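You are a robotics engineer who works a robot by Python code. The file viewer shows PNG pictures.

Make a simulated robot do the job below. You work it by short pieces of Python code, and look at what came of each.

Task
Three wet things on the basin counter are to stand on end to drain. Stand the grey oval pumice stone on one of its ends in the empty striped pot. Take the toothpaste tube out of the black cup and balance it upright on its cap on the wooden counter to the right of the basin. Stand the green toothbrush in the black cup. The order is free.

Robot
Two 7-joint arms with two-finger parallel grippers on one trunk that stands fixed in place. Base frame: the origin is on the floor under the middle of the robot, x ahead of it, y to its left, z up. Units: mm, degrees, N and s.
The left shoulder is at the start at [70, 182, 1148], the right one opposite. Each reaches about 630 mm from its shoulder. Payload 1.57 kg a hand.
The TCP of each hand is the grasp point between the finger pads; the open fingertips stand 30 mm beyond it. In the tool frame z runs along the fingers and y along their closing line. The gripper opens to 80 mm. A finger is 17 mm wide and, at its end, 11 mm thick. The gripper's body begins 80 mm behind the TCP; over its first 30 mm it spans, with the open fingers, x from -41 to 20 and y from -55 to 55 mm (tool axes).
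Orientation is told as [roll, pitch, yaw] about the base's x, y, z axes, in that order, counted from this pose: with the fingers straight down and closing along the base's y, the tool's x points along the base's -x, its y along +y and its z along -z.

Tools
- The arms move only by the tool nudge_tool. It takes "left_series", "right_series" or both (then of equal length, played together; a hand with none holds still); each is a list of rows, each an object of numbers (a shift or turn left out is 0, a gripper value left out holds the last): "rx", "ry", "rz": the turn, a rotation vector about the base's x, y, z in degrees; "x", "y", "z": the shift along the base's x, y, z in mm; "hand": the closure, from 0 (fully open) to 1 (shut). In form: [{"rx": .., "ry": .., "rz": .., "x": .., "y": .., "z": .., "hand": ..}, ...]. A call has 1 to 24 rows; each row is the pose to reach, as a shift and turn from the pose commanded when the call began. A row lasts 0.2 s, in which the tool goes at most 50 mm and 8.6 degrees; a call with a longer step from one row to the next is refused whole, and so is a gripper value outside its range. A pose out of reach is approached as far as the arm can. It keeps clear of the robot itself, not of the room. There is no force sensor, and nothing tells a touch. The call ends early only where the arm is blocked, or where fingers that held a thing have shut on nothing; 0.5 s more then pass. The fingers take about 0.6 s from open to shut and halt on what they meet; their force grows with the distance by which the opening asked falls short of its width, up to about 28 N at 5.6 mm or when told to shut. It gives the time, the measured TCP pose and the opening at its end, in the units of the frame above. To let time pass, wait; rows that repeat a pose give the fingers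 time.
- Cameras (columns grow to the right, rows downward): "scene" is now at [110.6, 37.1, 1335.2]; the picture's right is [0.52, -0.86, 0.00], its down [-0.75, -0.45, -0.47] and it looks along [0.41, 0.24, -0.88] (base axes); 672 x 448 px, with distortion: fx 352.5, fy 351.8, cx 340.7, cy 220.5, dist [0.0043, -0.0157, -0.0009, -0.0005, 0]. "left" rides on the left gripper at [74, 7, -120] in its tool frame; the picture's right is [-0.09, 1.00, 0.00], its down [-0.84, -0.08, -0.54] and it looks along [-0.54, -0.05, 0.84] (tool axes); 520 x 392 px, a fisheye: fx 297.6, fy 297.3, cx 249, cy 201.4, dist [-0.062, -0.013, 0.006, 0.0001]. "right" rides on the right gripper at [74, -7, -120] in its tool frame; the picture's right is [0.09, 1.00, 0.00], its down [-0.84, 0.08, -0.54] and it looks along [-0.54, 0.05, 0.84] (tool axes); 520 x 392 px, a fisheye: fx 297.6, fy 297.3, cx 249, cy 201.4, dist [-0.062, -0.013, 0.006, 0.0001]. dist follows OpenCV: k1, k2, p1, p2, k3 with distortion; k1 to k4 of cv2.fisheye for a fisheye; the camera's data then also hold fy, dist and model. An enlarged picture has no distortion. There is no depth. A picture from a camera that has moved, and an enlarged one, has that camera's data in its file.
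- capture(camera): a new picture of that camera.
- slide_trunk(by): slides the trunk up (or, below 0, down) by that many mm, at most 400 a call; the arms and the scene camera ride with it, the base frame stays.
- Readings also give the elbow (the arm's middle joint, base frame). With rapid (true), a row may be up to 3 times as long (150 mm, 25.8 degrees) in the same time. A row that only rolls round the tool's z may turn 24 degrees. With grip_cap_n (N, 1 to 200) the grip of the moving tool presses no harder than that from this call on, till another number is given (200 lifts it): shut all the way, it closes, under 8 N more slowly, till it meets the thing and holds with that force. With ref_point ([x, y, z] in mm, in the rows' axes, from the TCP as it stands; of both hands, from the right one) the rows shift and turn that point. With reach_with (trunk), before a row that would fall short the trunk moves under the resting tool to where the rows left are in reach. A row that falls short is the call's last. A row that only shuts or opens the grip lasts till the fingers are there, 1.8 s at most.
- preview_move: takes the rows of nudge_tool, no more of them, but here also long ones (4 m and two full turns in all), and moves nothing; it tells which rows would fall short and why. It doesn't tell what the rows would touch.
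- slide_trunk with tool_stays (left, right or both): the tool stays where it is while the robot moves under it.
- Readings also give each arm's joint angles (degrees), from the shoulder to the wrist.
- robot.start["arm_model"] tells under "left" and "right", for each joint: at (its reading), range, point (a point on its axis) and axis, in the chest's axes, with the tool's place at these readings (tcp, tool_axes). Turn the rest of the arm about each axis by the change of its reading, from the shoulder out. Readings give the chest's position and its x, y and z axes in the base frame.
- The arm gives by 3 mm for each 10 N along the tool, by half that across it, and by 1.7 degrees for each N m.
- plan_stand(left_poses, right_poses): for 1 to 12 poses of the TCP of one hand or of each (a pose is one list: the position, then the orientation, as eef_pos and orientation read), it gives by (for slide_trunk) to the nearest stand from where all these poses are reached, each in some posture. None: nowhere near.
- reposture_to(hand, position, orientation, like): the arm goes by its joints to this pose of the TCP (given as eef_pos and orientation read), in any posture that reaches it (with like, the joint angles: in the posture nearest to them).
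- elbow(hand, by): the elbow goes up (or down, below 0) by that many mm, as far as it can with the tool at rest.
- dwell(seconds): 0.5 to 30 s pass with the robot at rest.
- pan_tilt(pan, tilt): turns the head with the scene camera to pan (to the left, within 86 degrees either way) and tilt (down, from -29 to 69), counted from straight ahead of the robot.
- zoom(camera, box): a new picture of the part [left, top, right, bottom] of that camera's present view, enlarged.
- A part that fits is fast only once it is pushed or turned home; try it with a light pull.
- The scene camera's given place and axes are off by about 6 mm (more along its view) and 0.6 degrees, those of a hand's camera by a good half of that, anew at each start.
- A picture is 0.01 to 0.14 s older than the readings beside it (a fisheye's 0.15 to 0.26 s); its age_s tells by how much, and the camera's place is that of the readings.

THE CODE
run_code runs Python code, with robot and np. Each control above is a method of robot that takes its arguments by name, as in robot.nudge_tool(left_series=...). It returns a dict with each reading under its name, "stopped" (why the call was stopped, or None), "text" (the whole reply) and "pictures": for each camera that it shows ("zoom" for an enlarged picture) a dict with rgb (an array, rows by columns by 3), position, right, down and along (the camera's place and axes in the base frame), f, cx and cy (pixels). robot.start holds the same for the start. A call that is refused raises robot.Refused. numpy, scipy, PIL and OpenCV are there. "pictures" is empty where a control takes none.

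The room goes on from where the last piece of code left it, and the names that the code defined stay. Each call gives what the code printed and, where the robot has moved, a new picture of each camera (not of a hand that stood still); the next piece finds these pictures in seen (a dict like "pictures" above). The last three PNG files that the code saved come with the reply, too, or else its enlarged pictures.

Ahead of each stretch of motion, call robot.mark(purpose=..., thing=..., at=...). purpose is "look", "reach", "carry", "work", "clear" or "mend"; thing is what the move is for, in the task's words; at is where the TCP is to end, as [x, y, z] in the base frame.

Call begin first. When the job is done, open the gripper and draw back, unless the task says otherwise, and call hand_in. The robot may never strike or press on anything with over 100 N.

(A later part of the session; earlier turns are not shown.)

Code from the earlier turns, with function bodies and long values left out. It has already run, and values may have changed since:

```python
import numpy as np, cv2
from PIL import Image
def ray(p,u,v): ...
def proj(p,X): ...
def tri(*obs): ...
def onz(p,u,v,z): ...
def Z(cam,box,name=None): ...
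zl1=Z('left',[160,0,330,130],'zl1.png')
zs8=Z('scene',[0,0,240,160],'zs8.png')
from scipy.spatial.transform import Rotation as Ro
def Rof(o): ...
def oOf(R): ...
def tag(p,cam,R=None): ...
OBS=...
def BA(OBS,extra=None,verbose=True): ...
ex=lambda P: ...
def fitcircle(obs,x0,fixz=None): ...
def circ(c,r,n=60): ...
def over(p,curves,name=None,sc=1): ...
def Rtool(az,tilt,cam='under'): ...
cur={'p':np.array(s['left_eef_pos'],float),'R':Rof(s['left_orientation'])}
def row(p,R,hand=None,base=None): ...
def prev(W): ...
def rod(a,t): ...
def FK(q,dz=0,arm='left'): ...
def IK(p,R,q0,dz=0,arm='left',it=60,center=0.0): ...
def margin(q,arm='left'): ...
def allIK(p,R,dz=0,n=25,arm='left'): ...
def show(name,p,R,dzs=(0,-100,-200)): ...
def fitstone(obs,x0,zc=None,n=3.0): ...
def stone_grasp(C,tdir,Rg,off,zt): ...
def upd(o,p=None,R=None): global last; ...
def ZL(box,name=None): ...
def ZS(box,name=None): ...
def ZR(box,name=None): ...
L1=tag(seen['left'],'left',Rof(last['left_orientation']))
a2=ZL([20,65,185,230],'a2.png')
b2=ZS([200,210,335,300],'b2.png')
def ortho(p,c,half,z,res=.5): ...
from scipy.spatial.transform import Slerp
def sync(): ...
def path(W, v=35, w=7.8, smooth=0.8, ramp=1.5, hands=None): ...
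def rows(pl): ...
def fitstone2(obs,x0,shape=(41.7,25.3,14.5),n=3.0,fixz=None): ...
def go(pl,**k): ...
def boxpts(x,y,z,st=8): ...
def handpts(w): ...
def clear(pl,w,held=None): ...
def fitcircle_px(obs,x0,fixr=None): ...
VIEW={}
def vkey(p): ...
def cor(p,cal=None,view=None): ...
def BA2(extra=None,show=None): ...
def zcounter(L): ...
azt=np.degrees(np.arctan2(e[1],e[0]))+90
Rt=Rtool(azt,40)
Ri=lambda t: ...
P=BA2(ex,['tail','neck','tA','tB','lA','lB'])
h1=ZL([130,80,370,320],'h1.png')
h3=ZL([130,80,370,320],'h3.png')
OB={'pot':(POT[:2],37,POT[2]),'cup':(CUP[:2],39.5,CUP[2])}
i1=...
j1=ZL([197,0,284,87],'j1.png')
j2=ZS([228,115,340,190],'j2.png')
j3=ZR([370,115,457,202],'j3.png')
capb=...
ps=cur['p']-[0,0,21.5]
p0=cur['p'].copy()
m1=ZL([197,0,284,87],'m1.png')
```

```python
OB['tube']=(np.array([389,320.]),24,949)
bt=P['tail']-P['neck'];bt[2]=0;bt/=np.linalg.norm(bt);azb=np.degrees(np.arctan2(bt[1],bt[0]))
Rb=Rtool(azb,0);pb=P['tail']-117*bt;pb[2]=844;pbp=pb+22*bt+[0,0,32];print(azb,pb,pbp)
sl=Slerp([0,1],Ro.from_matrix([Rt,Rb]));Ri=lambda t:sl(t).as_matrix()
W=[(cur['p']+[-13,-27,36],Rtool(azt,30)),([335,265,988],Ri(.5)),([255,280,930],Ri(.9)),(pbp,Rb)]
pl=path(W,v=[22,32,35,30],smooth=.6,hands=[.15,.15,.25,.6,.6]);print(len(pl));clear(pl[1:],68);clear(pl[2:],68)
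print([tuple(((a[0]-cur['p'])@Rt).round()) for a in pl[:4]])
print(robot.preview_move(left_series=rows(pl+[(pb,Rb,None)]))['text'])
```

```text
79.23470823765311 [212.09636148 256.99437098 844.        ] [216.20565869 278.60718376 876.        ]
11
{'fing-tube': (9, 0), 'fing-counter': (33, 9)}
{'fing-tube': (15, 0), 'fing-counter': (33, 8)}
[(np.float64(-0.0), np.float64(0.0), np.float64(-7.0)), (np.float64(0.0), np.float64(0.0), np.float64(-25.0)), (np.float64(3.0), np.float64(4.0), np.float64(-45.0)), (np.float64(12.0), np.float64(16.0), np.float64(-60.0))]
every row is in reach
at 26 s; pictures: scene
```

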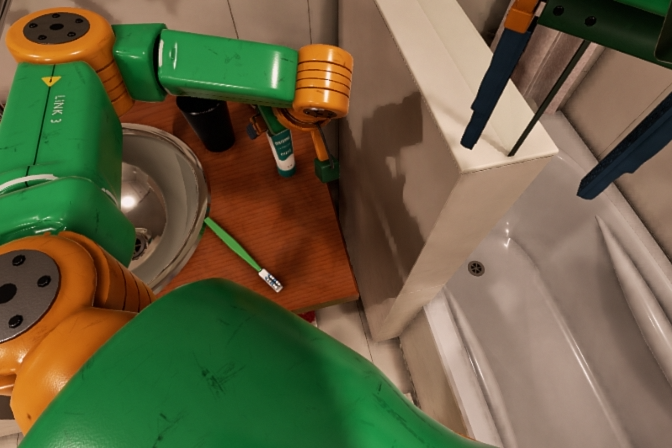

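```python
robot.mark(purpose='reach',thing='green toothbrush',at=[float(a) for a in pb])
o=go(pl)
n1=ZL([110,20,390,300],'n1.png');n2=ZR([365,0,485,120],'n2.png');n3=ZS([170,190,335,300],'n3.png')
```

```text
t: 28.1
left_eef_pos: [217.1, 280.1, 876.6]
left_orientation: [0.1, 0.2, 79.1]
left_grip_width: 32.2
left_joint angles: [75.9, 96.9, -98.1, 140.3, 73.9, -74.7, 124.5]
left_elbow: [64.9, 401.7, 1147.8]
right_eef_pos: [329.2, 3.5, 1143.3]
right_orientation: [-0.1, 0.2, -0.1]
right_grip_width: 80.1
right_joint angles: [119.4, 1.1, -74.5, 65.7, -67.4, 115.0, -106.2]
right_elbow: [258.3, -164.2, 1261.4]
left joints allow a turn about the tool's z of: [290.0, -40.0]
trunk travel left (down, up): [-785.0, 155.0]
chest position: [1.2, 3.1, 1147.5]
chest axes: [[1.0, 0.0, -0.0018], [0.0, 1.0, -0.0017], [0.0018, 0.0017, 1.0]]
head pan, tilt: [31.0, 61.6]
cmd [216.2 278.6 876. ] err [0.9 1.5 0.6] [-0.2  0.1 -0.1] stopped None
at 28 s; pictures: scene, left, n1.png, n2.png, n3.png
```

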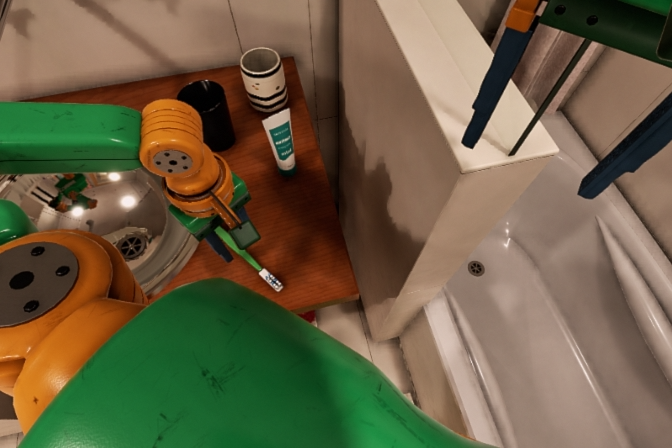

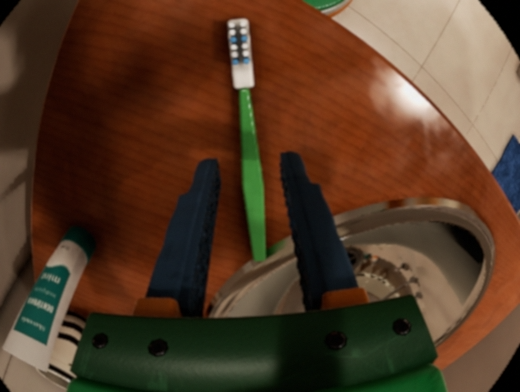

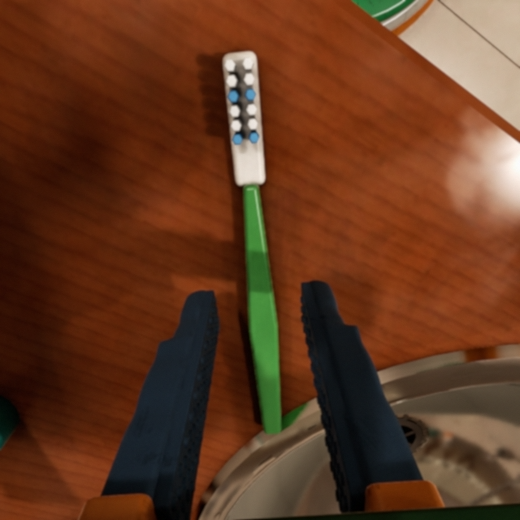

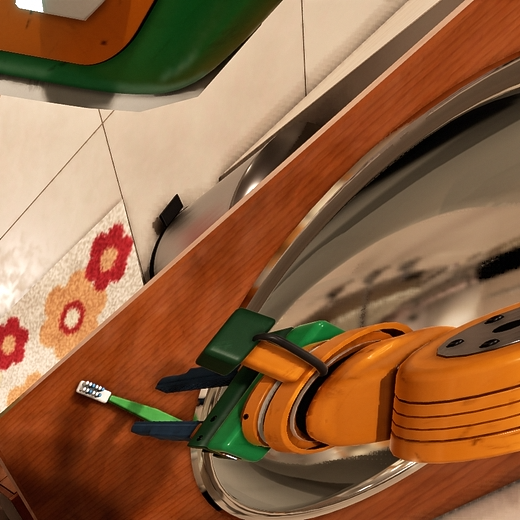

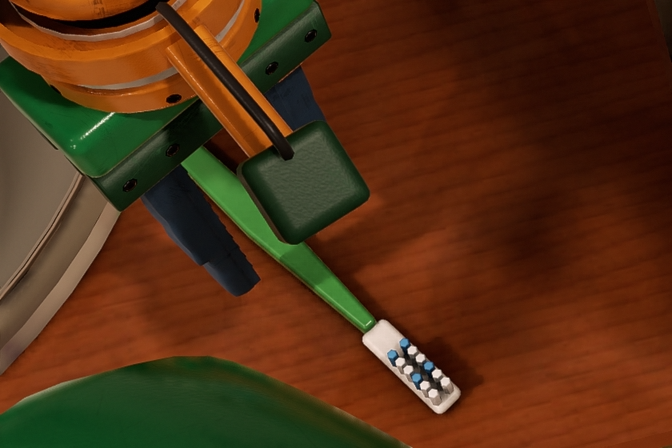

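```python
print(proj(cor(n1),[P[k] for k in ('tail','neck','br1','br2')]))
OBS['tail']+=[(n1,272,432)];OBS['neck']+=[(n1,251,185)];OBS['br1']+=[(n1,247,64)];OBS['br2']+=[(n1,230,65)]
P=BA2(ex,['tail','neck','br1','br2'])
zcounter([(zl1,a2,(170,290)),(b2,zl1,(265,270)),(n1,zl1,(260,220)),(n1,b2,(260,230)),(n1,a2,(170,270))])
for k in ('tail','neck'): print(k,cur['R'].T@(P[k]-cur['p']),n1['Rm'].T@(P[k]-(n1['position']-n1['Rm']@[74,7,-120]+n1['Rm']@VIEW[vkey(n1)][:3])))
```

```text
[[274.57891039 429.77529767]
 [251.13861857 181.95476542]
 [247.75751734  57.36660431]
 [230.03781823  58.8905418 ]]
scene [ 0.67  3.09  1.62 -0.5   0.14  0.35] [1.9 2.  2.2 0.2 0.2 0.2]
left [ 0.22 -0.16  2.54 -0.06  0.42 -0.07] [0.8 0.7 0.8 0.1 0.2 0.1]
right [-1.04  1.53  5.69 -0.27 -0.23  0.26] [1.6 1.6 2.1 0.2 0.2 0.2]
   left [ 0.29  0.24 -0.41 -0.04  0.02 -0.02]
   left [ 0.23  0.09 -0.03 -0.01  0.02 -0.03]
   left [ 0.16 -0.29  0.01  0.03  0.01  0.  ]
   left [-0.12  0.06  0.76  0.    0.01 -0.02]
   left [ 0.25 -0.67  0.27  0.05  0.02 -0.02]
   left [-1.01  0.52 -0.39 -0.04 -0.02  0.07]
   right [-0.08  0.11  0.22 -0.04 -0.03  0.04]
   scene [-0.12 -0.23  0.3  -0.04 -0.02  0.04]
   scene [ 0.13  0.3  -0.27  0.01  0.03 -0.02]
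cost 30.174320463208105 427
tail [234.1 372.7 820. ] [0.7 0.9 1.8]
neck [208.8 240.8 817.6] [0.7 0.7 1.9]
br1 [198.3 201.6 826.7] [0.7 0.7 2. ]
br2 [204.  200.3 826.6] [0.7 0.7 2. ]
pot [508.6 448.8 911.5  31.9]
cup [380.1 471.3 917.1  38.9]
(170, 290) 812.0 0.99
(265, 270) 811.5 0.99
(260, 220) 813.0 0.84
(260, 230) 810.0 0.78
(170, 270) 812.5 0.89
tail [-9.57911593e+01 -4.65760138e-02  5.59981698e+01] [-92.40702218   1.47643188  56.83635376]
neck [38.55497445  0.25287623 58.44101338] [41.93009871  1.45494009 59.74810606]
at 28 s; pictures: none, as the robot has not moved
```

```python
ZC=812;POT=P['pot'][:3].copy();CUP=P['cup'][:3].copy()
pb=P['tail']-117*bt+0.4*Rb[:,1];pb[2]=842.5;print(pb)
robot.mark(purpose='reach',thing='green toothbrush',at=[float(a) for a in pb])
o=go(path([(pb+3*bt+[0,0,12],Rb),(pb,Rb)],v=[16,9],smooth=.5))
q1=ZL([150,20,350,220],'q1.png');q2=ZR([360,0,447,87],'q2.png');q3=ZS([195,220,307,295],'q3.png')
```

```text
[211.89693522 257.83762109 842.5       ]
t: 29.6
left_eef_pos: [211.4, 258.8, 845.6]
left_orientation: [-0.1, -0.1, 79.2]
left_grip_width: 31.9
left_joint angles: [69.9, 89.2, -103.4, 140.9, 62.5, -70.0, 136.0]
left_elbow: [91.6, 397.4, 1134.8]
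right_eef_pos: [329.1, 4.0, 1143.3]
right_orientation: [-0.1, 0.2, 0.0]
right_grip_width: 80.1
right_joint angles: [119.4, 1.0, -74.5, 65.7, -67.4, 115.0, -106.2]
right_elbow: [259.5, -164.3, 1261.3]
left joints allow a turn about the tool's z of: [300.0, -30.0]
trunk travel left (down, up): [-785.0, 155.0]
chest position: [1.0, 3.5, 1147.7]
chest axes: [[1.0, 0.0001, -0.0015], [-0.0001, 1.0, -0.002], [0.0015, 0.002, 1.0]]
head pan, tilt: [31.0, 61.6]
cmd [211.9 257.8 842.5] err [-0.5  1.   3.1] [ 0.1 -0.1 -0. ] stopped None
at 30 s; pictures: scene, left, q1.png, q2.png, q3.png
```

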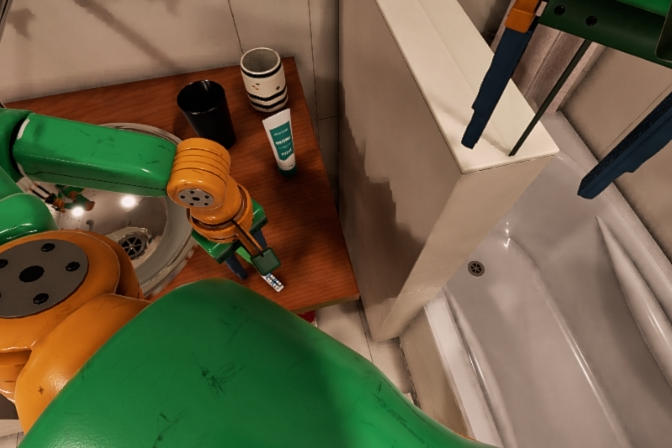

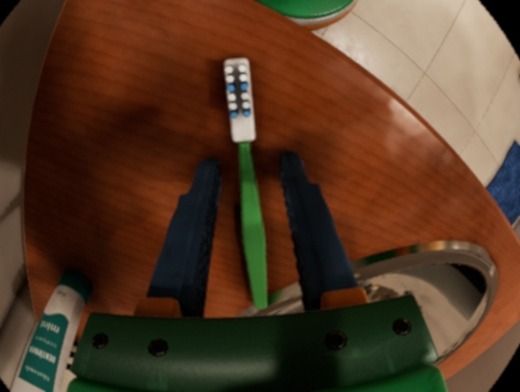

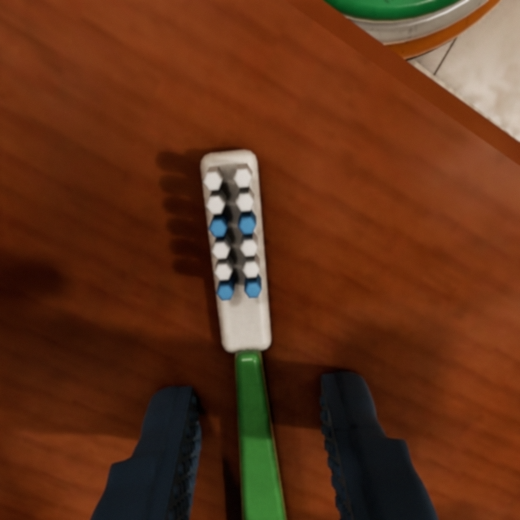

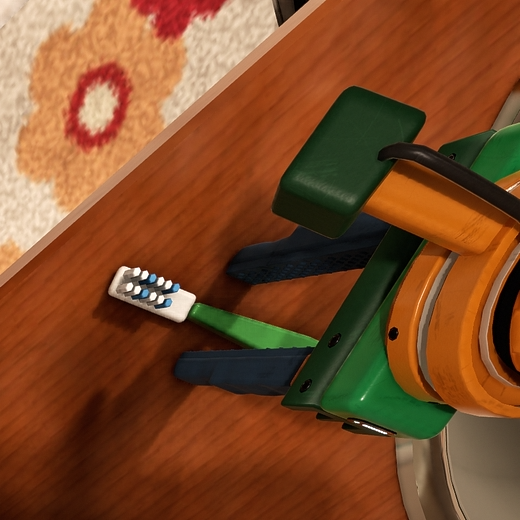

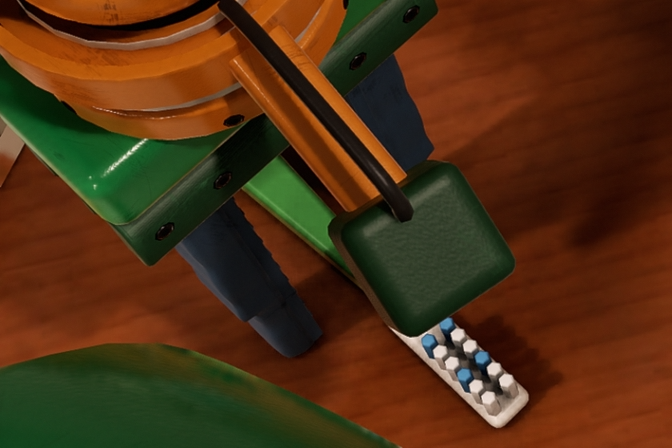

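```python
print(q1['position']-q1['Rm']@[74,7,-120],n1['position']-n1['Rm']@[74,7,-120])
print(FK(last['left_joint angles'])[0],FK([75.9, 96.9, -98.1, 140.3, 73.9, -74.7, 124.5])[0])
def boost(p,box,sc,name):
    a=p['rgb'][box[1]:box[3],box[0]:box[2]].astype(float);a=np.clip(255*(a/np.percentile(a,98))**.8,0,255).astype(np.uint8)
    Image.fromarray(cv2.resize(a,None,fx=sc,fy=sc,interpolation=cv2.INTER_CUBIC)).save(name)
boost(q2,[90,220,330,440],4,'o1.png');boost(q3,[230,260,560,440],3,'o2.png')
```

```text
[212.68716707 259.643942   845.04173712] [218.38180131 282.06907767 877.13038842]
[209.27304097 257.05908535 844.95885723] [214.33999449 278.94946772 876.3841035 ]
at 30 s; pictures: o1.png, o2.png
```

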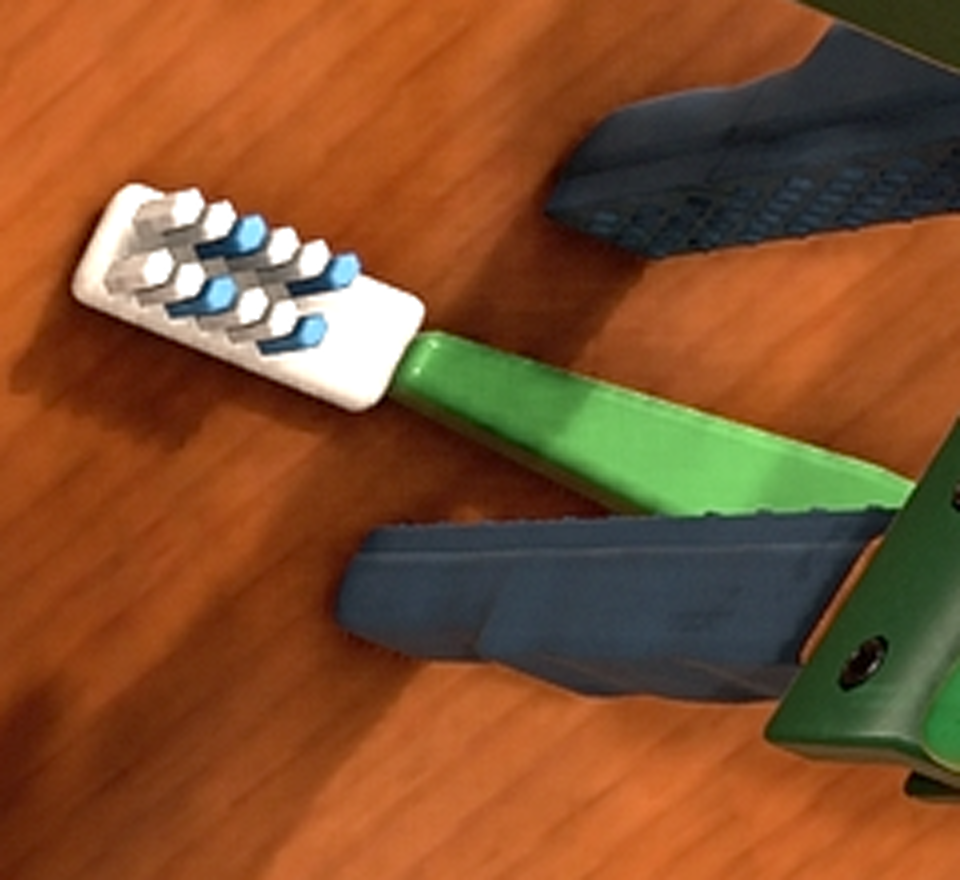

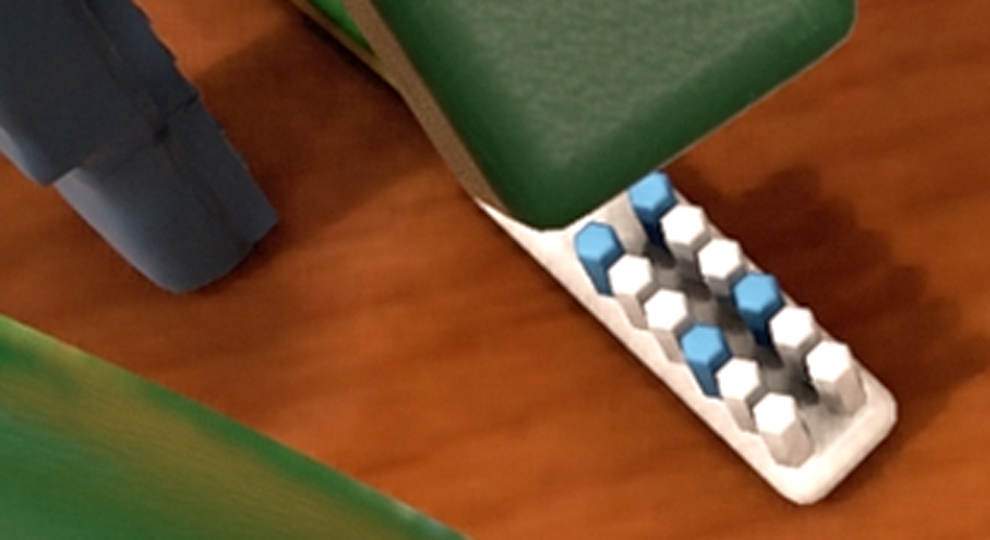

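```python
pb=pb+[0,0,2.0]-0.8*Rb[:,1]
robot.mark(purpose='reach',thing='green toothbrush',at=[float(a) for a in pb])
o=go([(pb,Rb,0.66),(pb,Rb,1.0)],grip_cap_n=18)
r1=ZL([110,30,390,310],'r1.png');r2=ZR([360,0,447,87],'r2.png');r3=ZS([140,65,275,155],'r3.png')
```

```text
t: 31.2
left_eef_pos: [212.1, 257.0, 845.5]
left_orientation: [0.1, 0.2, 79.1]
left_grip_width: 8.2
left_joint angles: [70.0, 89.2, -103.2, 140.5, 63.1, -69.9, 135.4]
left_elbow: [92.0, 401.0, 1133.7]
right_eef_pos: [329.1, 3.5, 1143.4]
right_orientation: [-0.1, 0.2, -0.1]
right_grip_width: 80.1
right_joint angles: [119.5, 1.0, -74.5, 65.6, -67.4, 115.0, -106.2]
right_elbow: [255.8, -166.5, 1262.8]
left joints allow a turn about the tool's z of: [300.0, -30.0]
trunk travel left (down, up): [-785.0, 155.0]
chest position: [1.3, 2.7, 1147.5]
chest axes: [[1.0, 0.0, -0.0018], [0.0, 1.0, -0.0013], [0.0018, 0.0013, 1.0]]
head pan, tilt: [31.0, 61.6]
cmd [212.7 257.7 844.5] err [-0.6 -0.7  1. ] [-0.2  0.1 -0.1] stopped None
at 31 s; pictures: scene, left, r1.png, r2.png, r3.png
```

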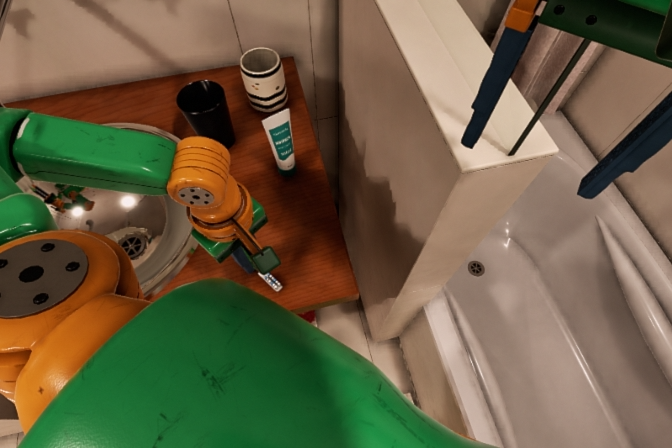

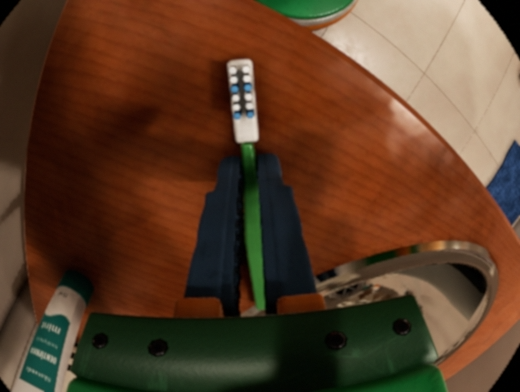

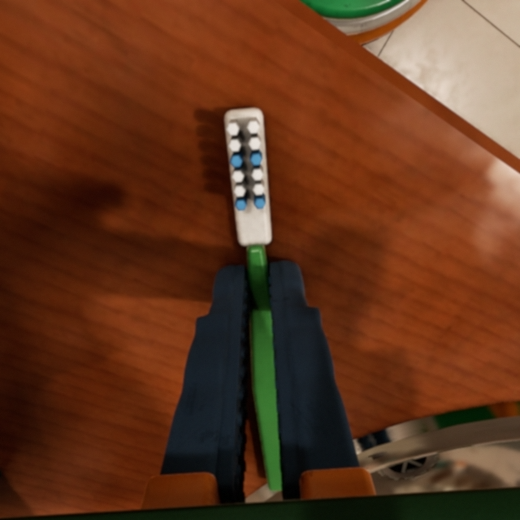

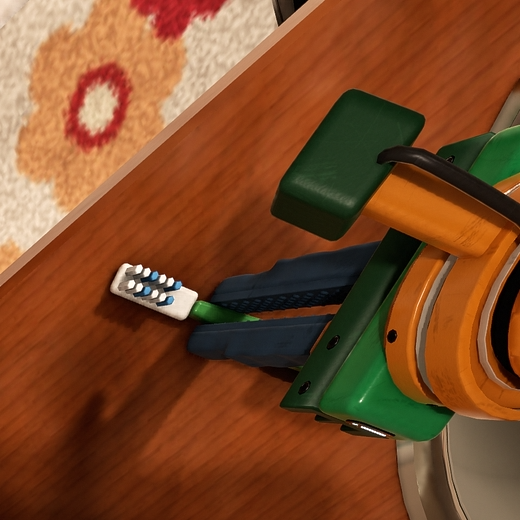

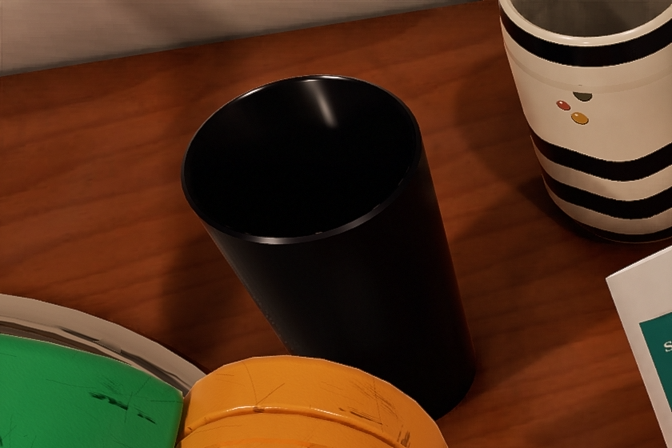

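```python
def fullcam(zp):
    q=dict(L1);q['position']=zp['position'];q['Rm']=zp['Rm']
    for k in ('right','down','along'): q[k]=zp['Rm']@L1['Rm'].T@L1[k]
    return q
print('spout tip',tri((cor(zs8),72,381),(cor(fullcam(m1)),504,237),(cor(fullcam(i1)),503,224)))
print('spout bend',[onz(cor(fullcam(m1)),500,290,z_) for z_ in (1010,1020,1030)])
tailT=np.array([-117,0,26.5]);heldB=boxpts((-117,61),(-8,8),(22,30),6)
for phi in (0,10,18):
    Rc=Rtool(phi,76,'top');pc=np.array([CUP[0],CUP[1],821.5])-Rc@tailT;pch=pc+[0,0,120]
    sl=Slerp([0,1],Ro.from_matrix([Rb,Rc]));Ri=lambda t:sl(t).as_matrix()
    W=[(pb+[4,2,20],Rb),([235,290,905],Ri(.06)),([290,385,1015],Ri(.5)),(pch+[-18,-14,4],Ri(.9)),(pch,Rc)]
    pl=path(W,v=[14,30,32,32,25],smooth=.6);pl2=pl+[(pc+[0,0,60],Rc,None),(pc,Rc,None)]
    print(phi,len(pl),pc.round(1));clear(pl2,9,heldB)
    print(robot.preview_move(left_series=rows(pl2[-24:]))['text'])
    q=np.array(last['left_joint angles'])
    for i,(p,R,_) in enumerate(pl2):
        q,e,pts=IK(p,R,q,it=20,center=2)
        if i%3==0 or i>len(pl)-2: print('   ',i,q.round(),round(e,1),pts[3].round(),pts[5].round(),(p+R@tailT).round())
```

```text
spout tip (array([163.8, 565.7, 977.5]), [2.7, 1.8, 3.2])
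spout bend [array([ 268.1,  335.4, 1010. ]), array([ 239.9,  409.1, 1020. ]), array([ 211.6,  482.8, 1030. ])]
0 20 [382.7 471.3 941.4]
{'fing-cup': (8, 21), 'fing-counter': (7, 0), 'body-cup': (45, 21), 'held-cup': (-39, 21), 'held-counter': (7, 0)}
every row is in reach
    0 [  69.   89. -101.  140.   65.  -71.  135.] 0.0 [  91.  401. 1135.] [ 214.  258. 1059.] [235. 373. 822.]
    3 [ 74. 101. -88. 137.  83. -74. 121.] 0.0 [  51.  401. 1153.] [ 222.  300. 1110.] [247. 402. 868.]
    6 [ 78. 114. -83. 125. 103. -67. 107.] 0.0 [1.000e+00 3.900e+02 1.164e+03] [ 202.  375. 1147.] [249. 434. 894.]
    9 [ 84. 120. -82. 111. 118. -65. 103.] 0.0 [ -19.  383. 1159.] [ 177.  433. 1167.] [258. 456. 917.]
    12 [ 92. 120. -87. 102. 126. -59. 107.] 0.0 [ -21.  383. 1145.] [ 162.  468. 1163.] [284. 466. 929.]
    15 [101. 119. -95.  97. 131. -46. 115.] 0.0 [ -16.  384. 1130.] [ 162.  480. 1146.] [325. 470. 939.]
    18 [ 108.  117. -106.   97.  133.  -26.  125.] 0.0 [  -7.  386. 1117.] [ 176.  473. 1117.] [374. 471. 942.]
    19 [ 109.  117. -108.   97.  133.  -23.  126.] 0.0 [  -5.  386. 1115.] [ 179.  471. 1112.] [380. 471. 941.]
    20 [ 127.  121. -129.   92.  137.  -23.  111.] 0.0 [   0.  379. 1078.] [ 179.  471. 1052.] [380. 471. 882.]
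    21 [ 146.  128. -144.   82.  136.  -28.   98.] 0.0 [  13.  362. 1034.] [179. 471. 992.] [380. 471. 822.]
10 21 [382.7 471.8 941.4]
{'fing-cup': (8, 22), 'fing-counter': (7, 0), 'body-cup': (45, 22), 'held-cup': (-39, 22), 'held-counter': (7, 0)}
every row is in reach
    0 [  69.   89. -101.  140.   65.  -71.  135.] 0.0 [  91.  401. 1135.] [ 214.  258. 1059.] [235. 373. 822.]
    3 [ 74. 101. -88. 138.  82. -74. 122.] 0.0 [  51.  401. 1153.] [ 220.  299. 1110.] [246. 401. 868.]
    6 [ 78. 115. -83. 128. 100. -66. 111.] 0.0 [  -2.  389. 1165.] [ 198.  366. 1144.] [246. 433. 894.]
    9 [ 84. 122. -83. 118. 113. -61. 108.] 0.0 [ -28.  379. 1161.] [ 171.  416. 1164.] [252. 454. 915.]
    12 [ 90. 124. -86. 110. 120. -54. 113.] 0.0 [ -36.  375. 1149.] [ 154.  445. 1164.] [273. 464. 929.]
    15 [ 95. 124. -92. 108. 121. -38. 125.] 0.0 [ -33.  376. 1139.] [ 154.  453. 1148.] [311. 468. 936.]
    18 [ 87. 120. -94. 109. 119. -13. 144.] 0.0 [ -21.  382. 1150.] [ 170.  445. 1128.] [358. 471. 944.]
    20 [ 73. 117. -90. 109. 125.   4. 148.] 0.0 [  -6.  387. 1171.] [ 182.  436. 1112.] [380. 471. 941.]
    21 [ 106.  116. -123.  104.  110.    3.  148.] 0.0 [  -5.  386. 1113.] [ 182.  436. 1052.] [380. 471. 882.]
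    22 [ 145.  134. -144.   94.  101.  -15.  132.] 0.0 [   2.  348. 1019.] [182. 436. 992.] [380. 471. 822.]
18 21 [382.6 472.1 941.4]
{'fing-cup': (8, 22), 'fing-counter': (7, 0), 'body-cup': (45, 22), 'held-cup': (-39, 22), 'held-counter': (7, 0)}
every row is in reach
    0 [  69.   89. -101.  140.   65.  -71.  135.] 0.0 [  91.  401. 1135.] [ 214.  258. 1059.] [236. 373. 823.]
    3 [ 74. 102. -88. 138.  82. -73. 122.] 0.0 [  48.  401. 1154.] [ 219.  300. 1112.] [246. 403. 870.]
    6 [ 78. 117. -83. 130.  98. -64. 114.] 0.0 [  -8.  387. 1166.] [ 193.  364. 1145.] [244. 434. 896.]
    9 [ 84. 125. -83. 121. 110. -58. 113.] 0.0 [ -36.  375. 1161.] [ 164.  408. 1163.] [249. 454. 917.]
    12 [ 89. 127. -86. 116. 114. -48. 121.] 0.0 [ -45.  370. 1151.] [ 148.  430. 1162.] [270. 464. 930.]
    15 [ 88. 126. -90. 116. 111. -28. 139.] 0.0 [ -42.  372. 1152.] [ 152.  431. 1146.] [308. 467. 936.]
    18 [ 40. 124. -72. 117. 122.  16. 159.] 0.0 [   6.  375. 1232.] [ 174.  419. 1127.] [358. 471. 945.]
    20 [ 36. 120. -69. 117. 140.  26. 149.] 0.0 [  23.  382. 1226.] [ 189.  409. 1112.] [380. 471. 941.]
    21 [ 40. 109. -82. 112. 130.  34. 151.] 0.0 [  39.  396. 1188.] [ 189.  409. 1052.] [380. 471. 882.]
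    22 [ 40.  98. -92. 102. 121.  43. 157.] 0.0 [  64.  402. 1152.] [189. 409. 992.] [380. 471. 822.]
at 31 s; pictures: scene
```

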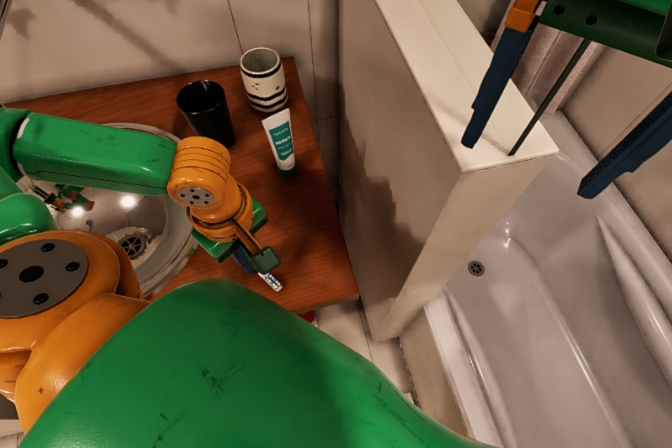

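```python
Rc=Rtool(7,76,'top');pc=np.array([CUP[0],CUP[1],821.5])-Rc@tailT;pch=pc+[0,0,122]
sl=Slerp([0,1],Ro.from_matrix([Rb,Rc]));Ri=lambda t:sl(t).as_matrix()
W=[(pb+[4,1,20],Rb),([235,290,905],Ri(.06)),([290,385,1020],Ri(.5)),(pch+[-18,-14,8],Ri(.9)),(pch,Rc)]
pl=path(W,v=[14,30,32,32,25],smooth=.6);clear(pl,9,heldB)
t=robot.preview_move(left_series=rows(pl+[(pc+[0,0,60],Rc,None),(pc,Rc,None)]))['text'];print(t)
if t.startswith('every'):
    robot.mark(purpose='carry',thing='green toothbrush',at=[float(a) for a in pc])
    o=go(pl)
    u1=ZL([110,30,390,310],'u1.png');u2=ZS([110,0,335,150],'u2.png')
    uv=proj(cor(fullcam(u1)),POT)[0];print(uv);u3=ZL([int(uv[0]-44),int(uv[1]-44),int(uv[0]+44),int(uv[1]+44)],'u3.png')
```

```text
{'fing-counter': (7, 0), 'held-cup': (25, 19), 'held-counter': (7, 0)}
every row is in reach
t: 35.7
left_eef_pos: [382.5, 473.1, 1062.7]
left_orientation: [0.2, 76.0, -172.6]
left_grip_width: 8.1
left_joint angles: [96.9, 118.5, -102.0, 106.7, 109.2, -10.0, 155.3]
left_elbow: [-13.8, 384.4, 1133.5]
right_eef_pos: [329.0, 3.6, 1143.5]
right_orientation: [-0.1, 0.2, -0.1]
right_grip_width: 80.1
right_joint angles: [119.4, 1.2, -74.4, 65.9, -67.4, 115.0, -106.2]
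right_elbow: [257.0, -165.1, 1261.3]
left joints allow a turn about the tool's z of: [330.0, -60.0]
trunk travel left (down, up): [-785.0, 155.0]
chest position: [1.2, 3.2, 1149.2]
chest axes: [[1.0, 0.0, -0.0016], [0.0, 1.0, -0.0022], [0.0016, 0.0022, 1.0]]
head pan, tilt: [31.0, 61.6]
cmd [ 382.7  471.6 1063.4] err [-0.2  1.5 -0.7] [-0.  -0.   0.2] stopped None
[294.09941878 211.98108908]
at 36 s; pictures: scene, left, u1.png, u2.png, u3.png
```

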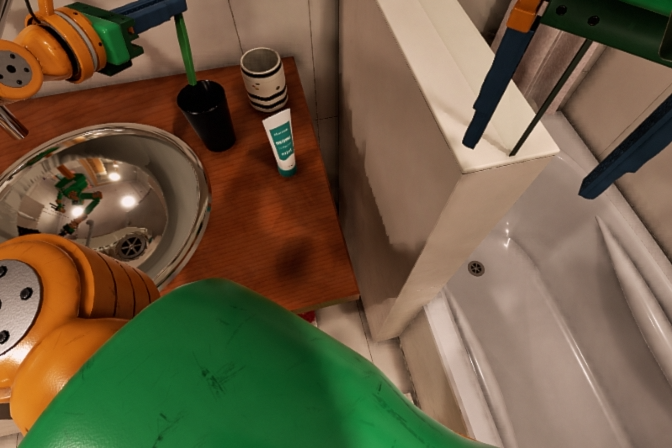

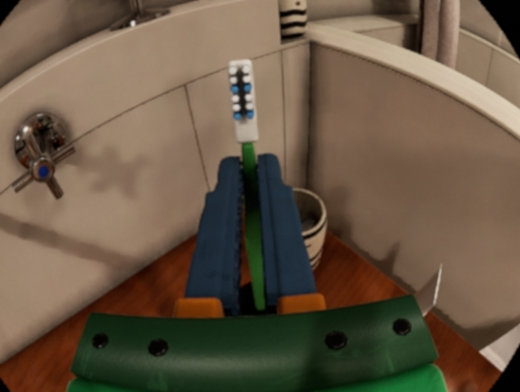

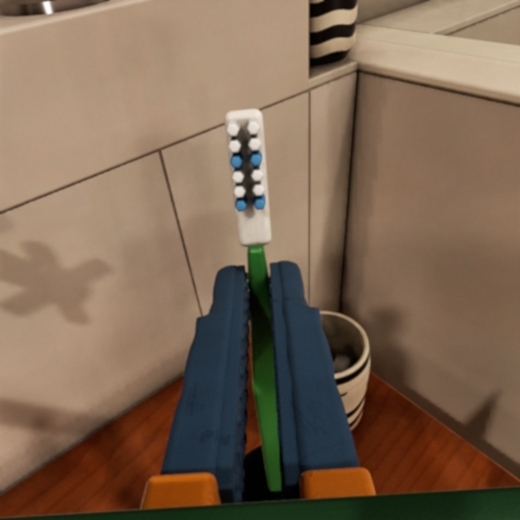

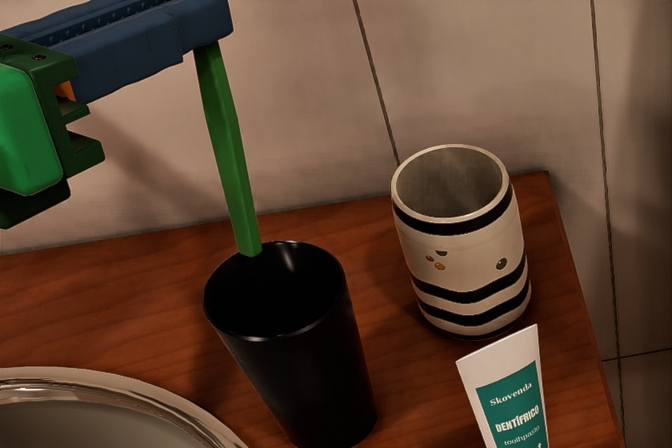

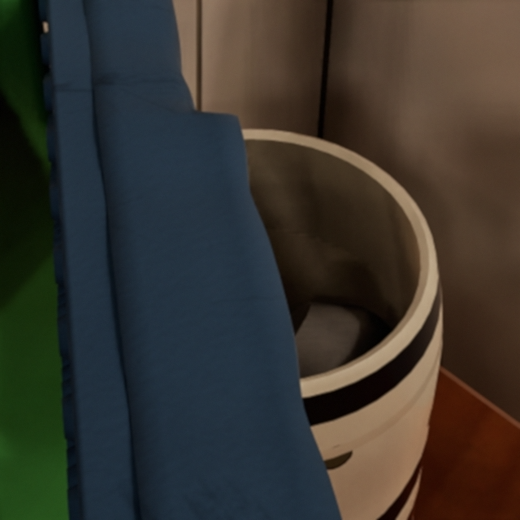

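```python
print(proj(cor(u2),cur['p']+Rc@tailT),tri((cor(u2),251,253),(cor(u1),275,491)),cur['p']+Rc@tailT)
for z_ in (911,900,895,890,880,870,860):
    X=onz(cor(u3),322,303,z_);o_=cor(u2)['position'];Y=X+(o_-X)*(POT[2]-z_)/(o_[2]-z_)
    print(z_,(X-POT).round(),round(np.hypot(*(X-POT)[:2]),1),'scene sight line at rim r',round(np.hypot(*(Y-POT)[:2]),1))
pl=path([(pc+[0,0,20],Rc),(pc,Rc)],v=[26,12]);print(len(pl),robot.preview_move(left_series=rows(pl))['text'])
```

```text
[[257.03977148 250.17183062]] (array([377.5, 474.4, 941.8]), [0.4, 0.4]) [380.09931554 471.32726314 943.5       ]
911 [-11. -14.  -1.] 17.2 scene sight line at rim r 17.9
900 [ -1. -14. -12.] 14.5 scene sight line at rim r 27.5
895 [  3. -15. -17.] 15.1 scene sight line at rim r 32.0
890 [  7. -15. -22.] 16.8 scene sight line at rim r 36.4
880 [ 15. -16. -32.] 22.3 scene sight line at rim r 45.1
870 [ 24. -17. -42.] 29.2 scene sight line at rim r 53.4
860 [ 32. -18. -52.] 36.7 scene sight line at rim r 61.6
8 every row is in reach
at 36 s; pictures: scene
```

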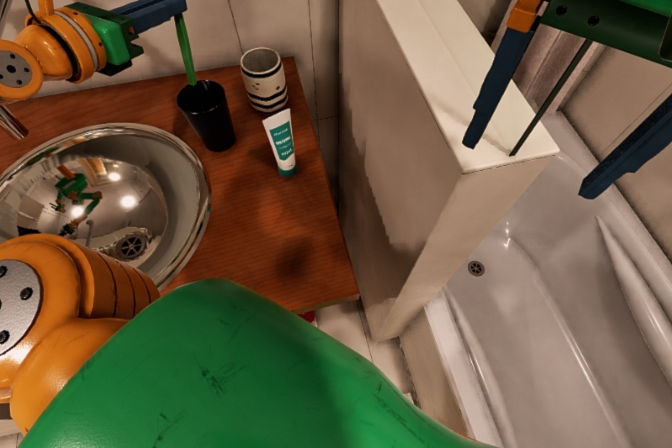

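```python
pc=pc+[2,-2,0]
pl=path([(pc+[0,0,20],Rc),(pc,Rc)],v=[24,12])
robot.mark(purpose='carry',thing='green toothbrush',at=[float(a) for a in pc])
o=go(pl)
v1=ZL([110,30,390,310],'v1.png');v2=ZS([110,20,335,170],'v2.png');v3=ZR([420,110,520,230],'v3.png')
```

```text
t: 37.4
left_eef_pos: [382.9, 469.4, 941.5]
left_orientation: [-0.3, 76.1, -173.2]
left_grip_width: 8.1
left_joint angles: [143.3, 132.8, -143.4, 92.8, 116.5, -16.5, 117.2]
left_elbow: [0.6, 352.2, 1027.0]
right_eef_pos: [329.2, 3.5, 1143.5]
right_orientation: [-0.1, 0.2, -0.1]
right_grip_width: 80.1
right_joint angles: [119.4, 1.2, -74.4, 65.8, -67.4, 115.0, -106.2]
right_elbow: [257.0, -165.1, 1261.3]
left joints allow a turn about the tool's z of: [300.0, -90.0]
trunk travel left (down, up): [-785.0, 155.0]
chest position: [1.4, 3.0, 1149.2]
chest axes: [[1.0, -0.0001, -0.0018], [0.0001, 1.0, -0.0021], [0.0018, 0.0021, 1.0]]
head pan, tilt: [31.0, 61.6]
cmd [384.7 469.6 941.4] err [-1.8 -0.2  0.1] [ 0.1 -0.1  0.1] stopped None
at 37 s; pictures: scene, left, v1.png, v2.png, v3.png
```

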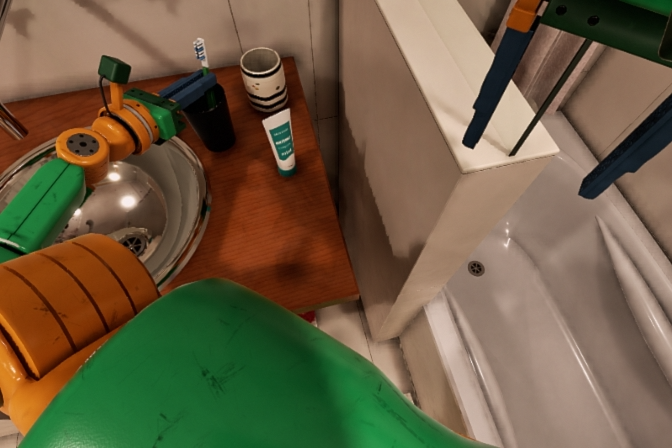

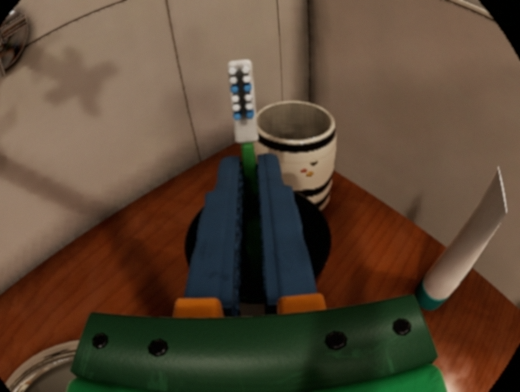

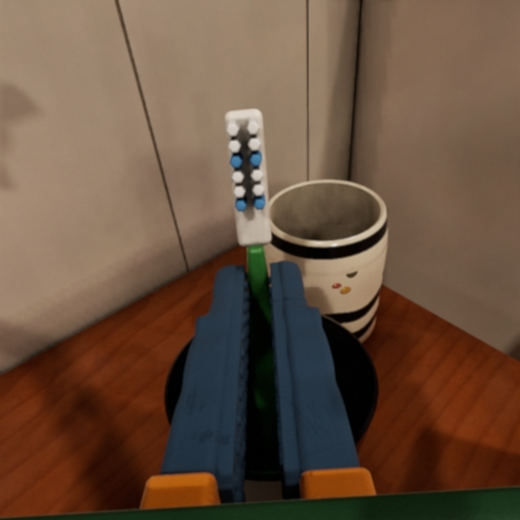

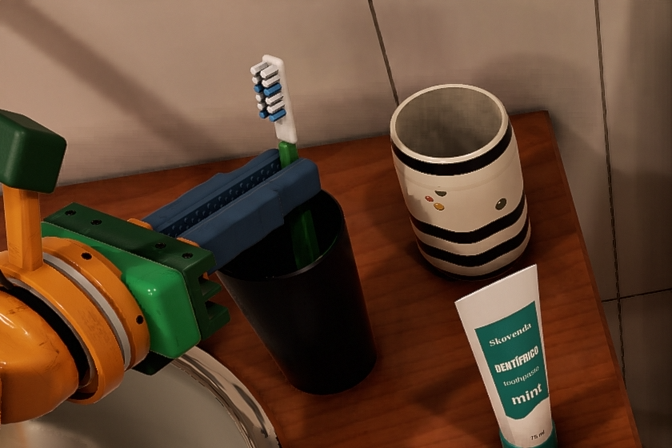

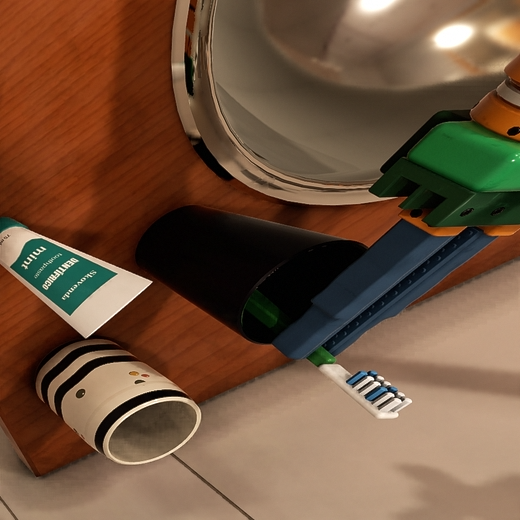

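```python
robot.mark(purpose='clear',thing='green toothbrush',at=[float(a) for a in pc])
o=go([(pc,Rc,0.55)])
pf=np.array([350,462,1070.]);Rf=Rtool(3,52,'top')
pl=path([(pc-35*Rc[:,2]+[0,0,18],Rtool(6,72,'top')),(pf,Rf)],v=[22,32],hands=[.55,.45,0]);clear(pl,80)
print(robot.preview_move(left_series=rows(pl))['text'])
w2=ZS([110,20,335,170],'w2.png')
```

```text
t: 38.0
left_eef_pos: [384.7, 471.1, 940.0]
left_orientation: [-0.2, 76.1, -173.2]
left_grip_width: 35.8
left_joint angles: [143.7, 132.9, -143.5, 92.5, 116.5, -16.7, 117.0]
left_elbow: [2.1, 350.1, 1025.1]
right_eef_pos: [329.4, 3.9, 1143.3]
right_orientation: [-0.1, 0.2, 0.0]
right_grip_width: 80.1
right_joint angles: [119.4, 1.1, -74.5, 65.7, -67.4, 115.0, -106.3]
right_elbow: [257.0, -165.1, 1261.3]
left joints allow a turn about the tool's z of: [300.0, -90.0]
trunk travel left (down, up): [-785.0, 155.0]
chest position: [1.6, 3.2, 1149.2]
chest axes: [[1.0, 0.0, -0.0019], [0.0, 1.0, -0.0023], [0.0019, 0.0023, 1.0]]
head pan, tilt: [31.0, 61.6]
cmd [384.7 469.6 941.4] err [ 0.   1.5 -1.4] [ 0.1 -0.1 -0. ] stopped None
{'fing-cup': (14, 0), 'body-cup': (50, 0)}
every row is in reach
at 38 s; pictures: scene, left, w2.png
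```

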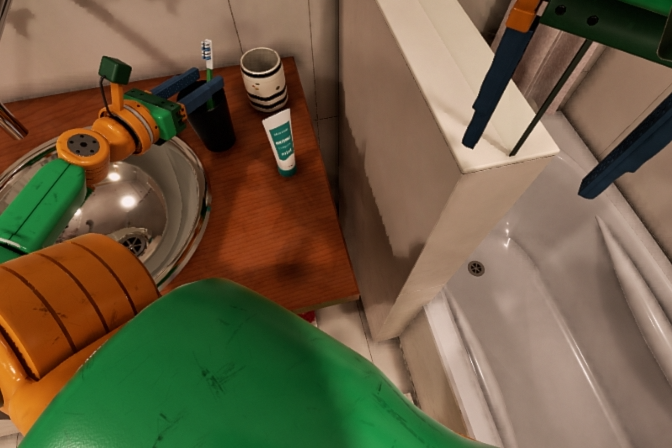

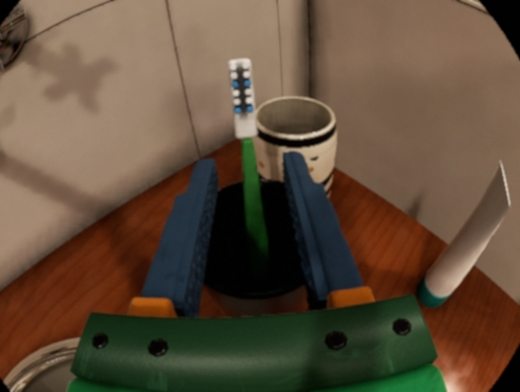

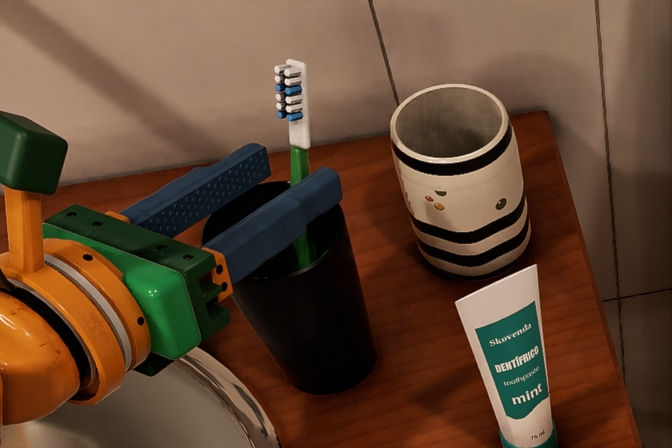

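```python
robot.mark(purpose='clear',thing='green toothbrush',at=[float(a) for a in pf])
o=go(pl)
x1=ZS([120,20,360,180],'x1.png')
x0=ZL([110,30,390,310],'x0.png')
uv=proj(cor(fullcam(x0)),POT)[0];x2=ZL([int(uv[0]-44),int(uv[1]-40),int(uv[0]+44),int(uv[1]+48)],'x2.png')
```

```text
t: 39.8
left_eef_pos: [351.5, 461.4, 1069.0]
left_orientation: [0.5, 52.0, -176.6]
left_grip_width: 79.9
left_joint angles: [85.4, 115.8, -74.4, 103.1, 104.0, -49.5, 168.4]
left_elbow: [-7.2, 388.2, 1161.3]
right_eef_pos: [329.3, 3.8, 1143.4]
right_orientation: [-0.1, 0.2, -0.1]
right_grip_width: 80.1
right_joint angles: [119.4, 1.2, -74.5, 65.9, -67.4, 115.0, -106.2]
right_elbow: [257.0, -165.1, 1261.3]
left joints allow a turn about the tool's z of: [340.0, 0.0]
trunk travel left (down, up): [-785.0, 155.0]
chest position: [1.5, 3.2, 1149.5]
chest axes: [[1.0, 0.0, -0.0018], [0.0, 1.0, -0.0022], [0.0018, 0.0022, 1.0]]
head pan, tilt: [31.0, 61.6]
cmd [ 350.  462. 1070.] err [ 1.5 -0.6 -1. ] [-0.3 -0.   0. ] stopped None
at 40 s; pictures: scene, left, x1.png, x0.png, x2.png
```

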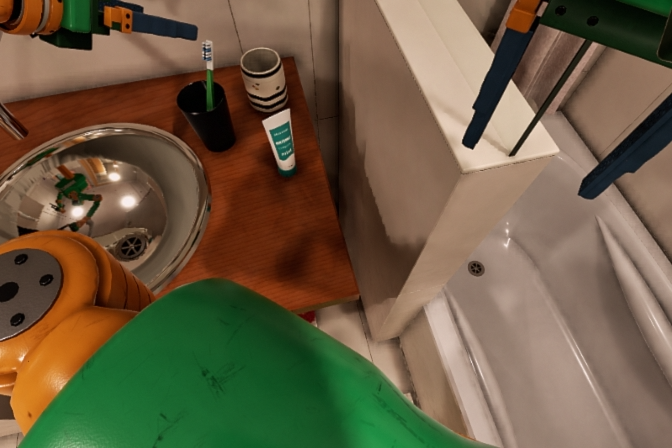

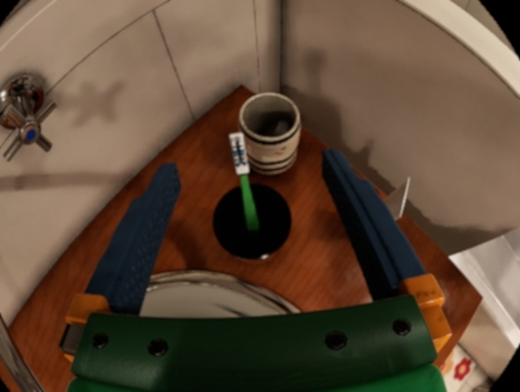

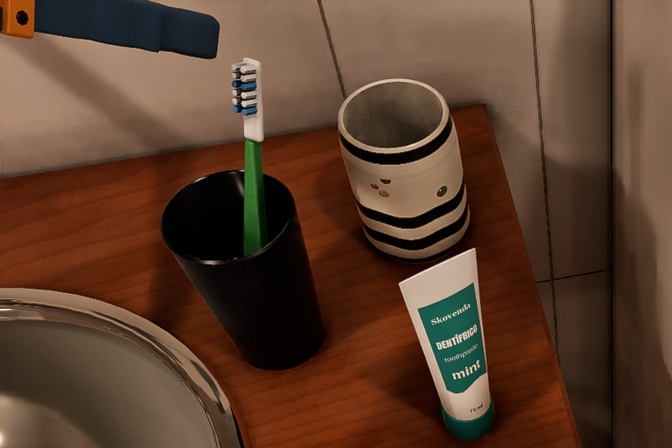

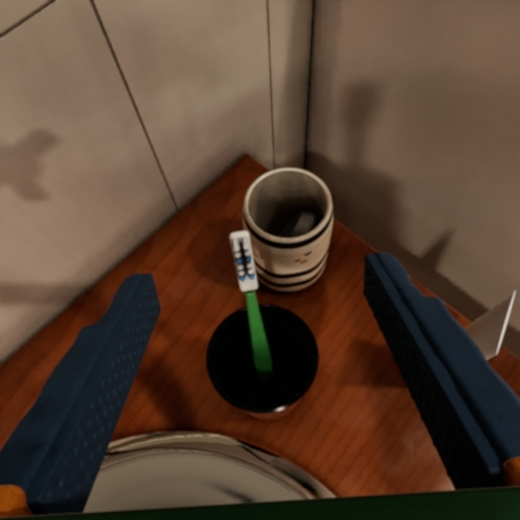

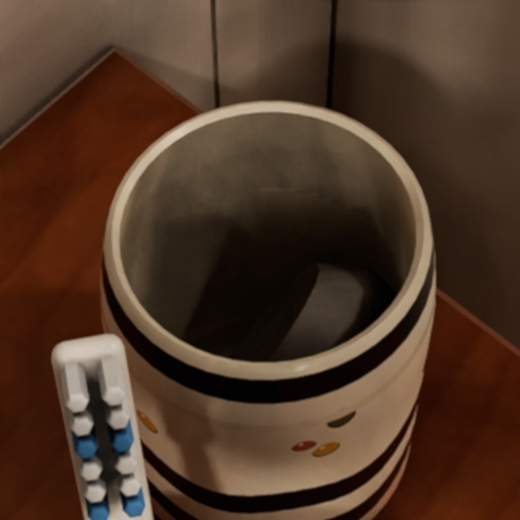

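```python
X,e=tri((cor(u3),313,303),(cor(x2),319,264));print(X,X-POT,e)
a=x2['rgb'][170:400,140:430].astype(float);Image.fromarray(cv2.resize(np.clip(255*(a/90)**.6,0,255).astype(np.uint8),None,fx=3,fy=3,interpolation=cv2.INTER_CUBIC)).save('o1.png')
ph_=np.linspace(0,2*np.pi,80);zz=np.linspace(-1,1,41);S_=(1-np.abs(zz)**3)**(1/3)
SP=np.array([[42*s_*np.cos(f),25.5*s_*np.sin(f),14.5*z_] for s_,z_ in zip(S_,zz) for f in ph_])
for th in (20,25,30,35,40):
    c,s_=np.cos(np.radians(th)),np.sin(np.radians(th));H=np.stack([SP[:,0]*s_+SP[:,2]*c,SP[:,1]],1)
    print(th,'radius',round(cv2.minEnclosingCircle(H.astype(np.float32))[1],1),'height',round(np.ptp(SP[:,0]*c-SP[:,2]*s_),1))
```

```text
[548.1 432.9 851.2] [ 39.47933928 -15.88535749 -60.32952093] [0.5, 0.5]
20 radius 25.8 height 81.2
25 radius 26.0 height 79.3
30 radius 27.1 height 77.0
35 radius 29.4 height 74.1
40 radius 31.6 height 70.8
at 40 s; pictures: o1.png
```

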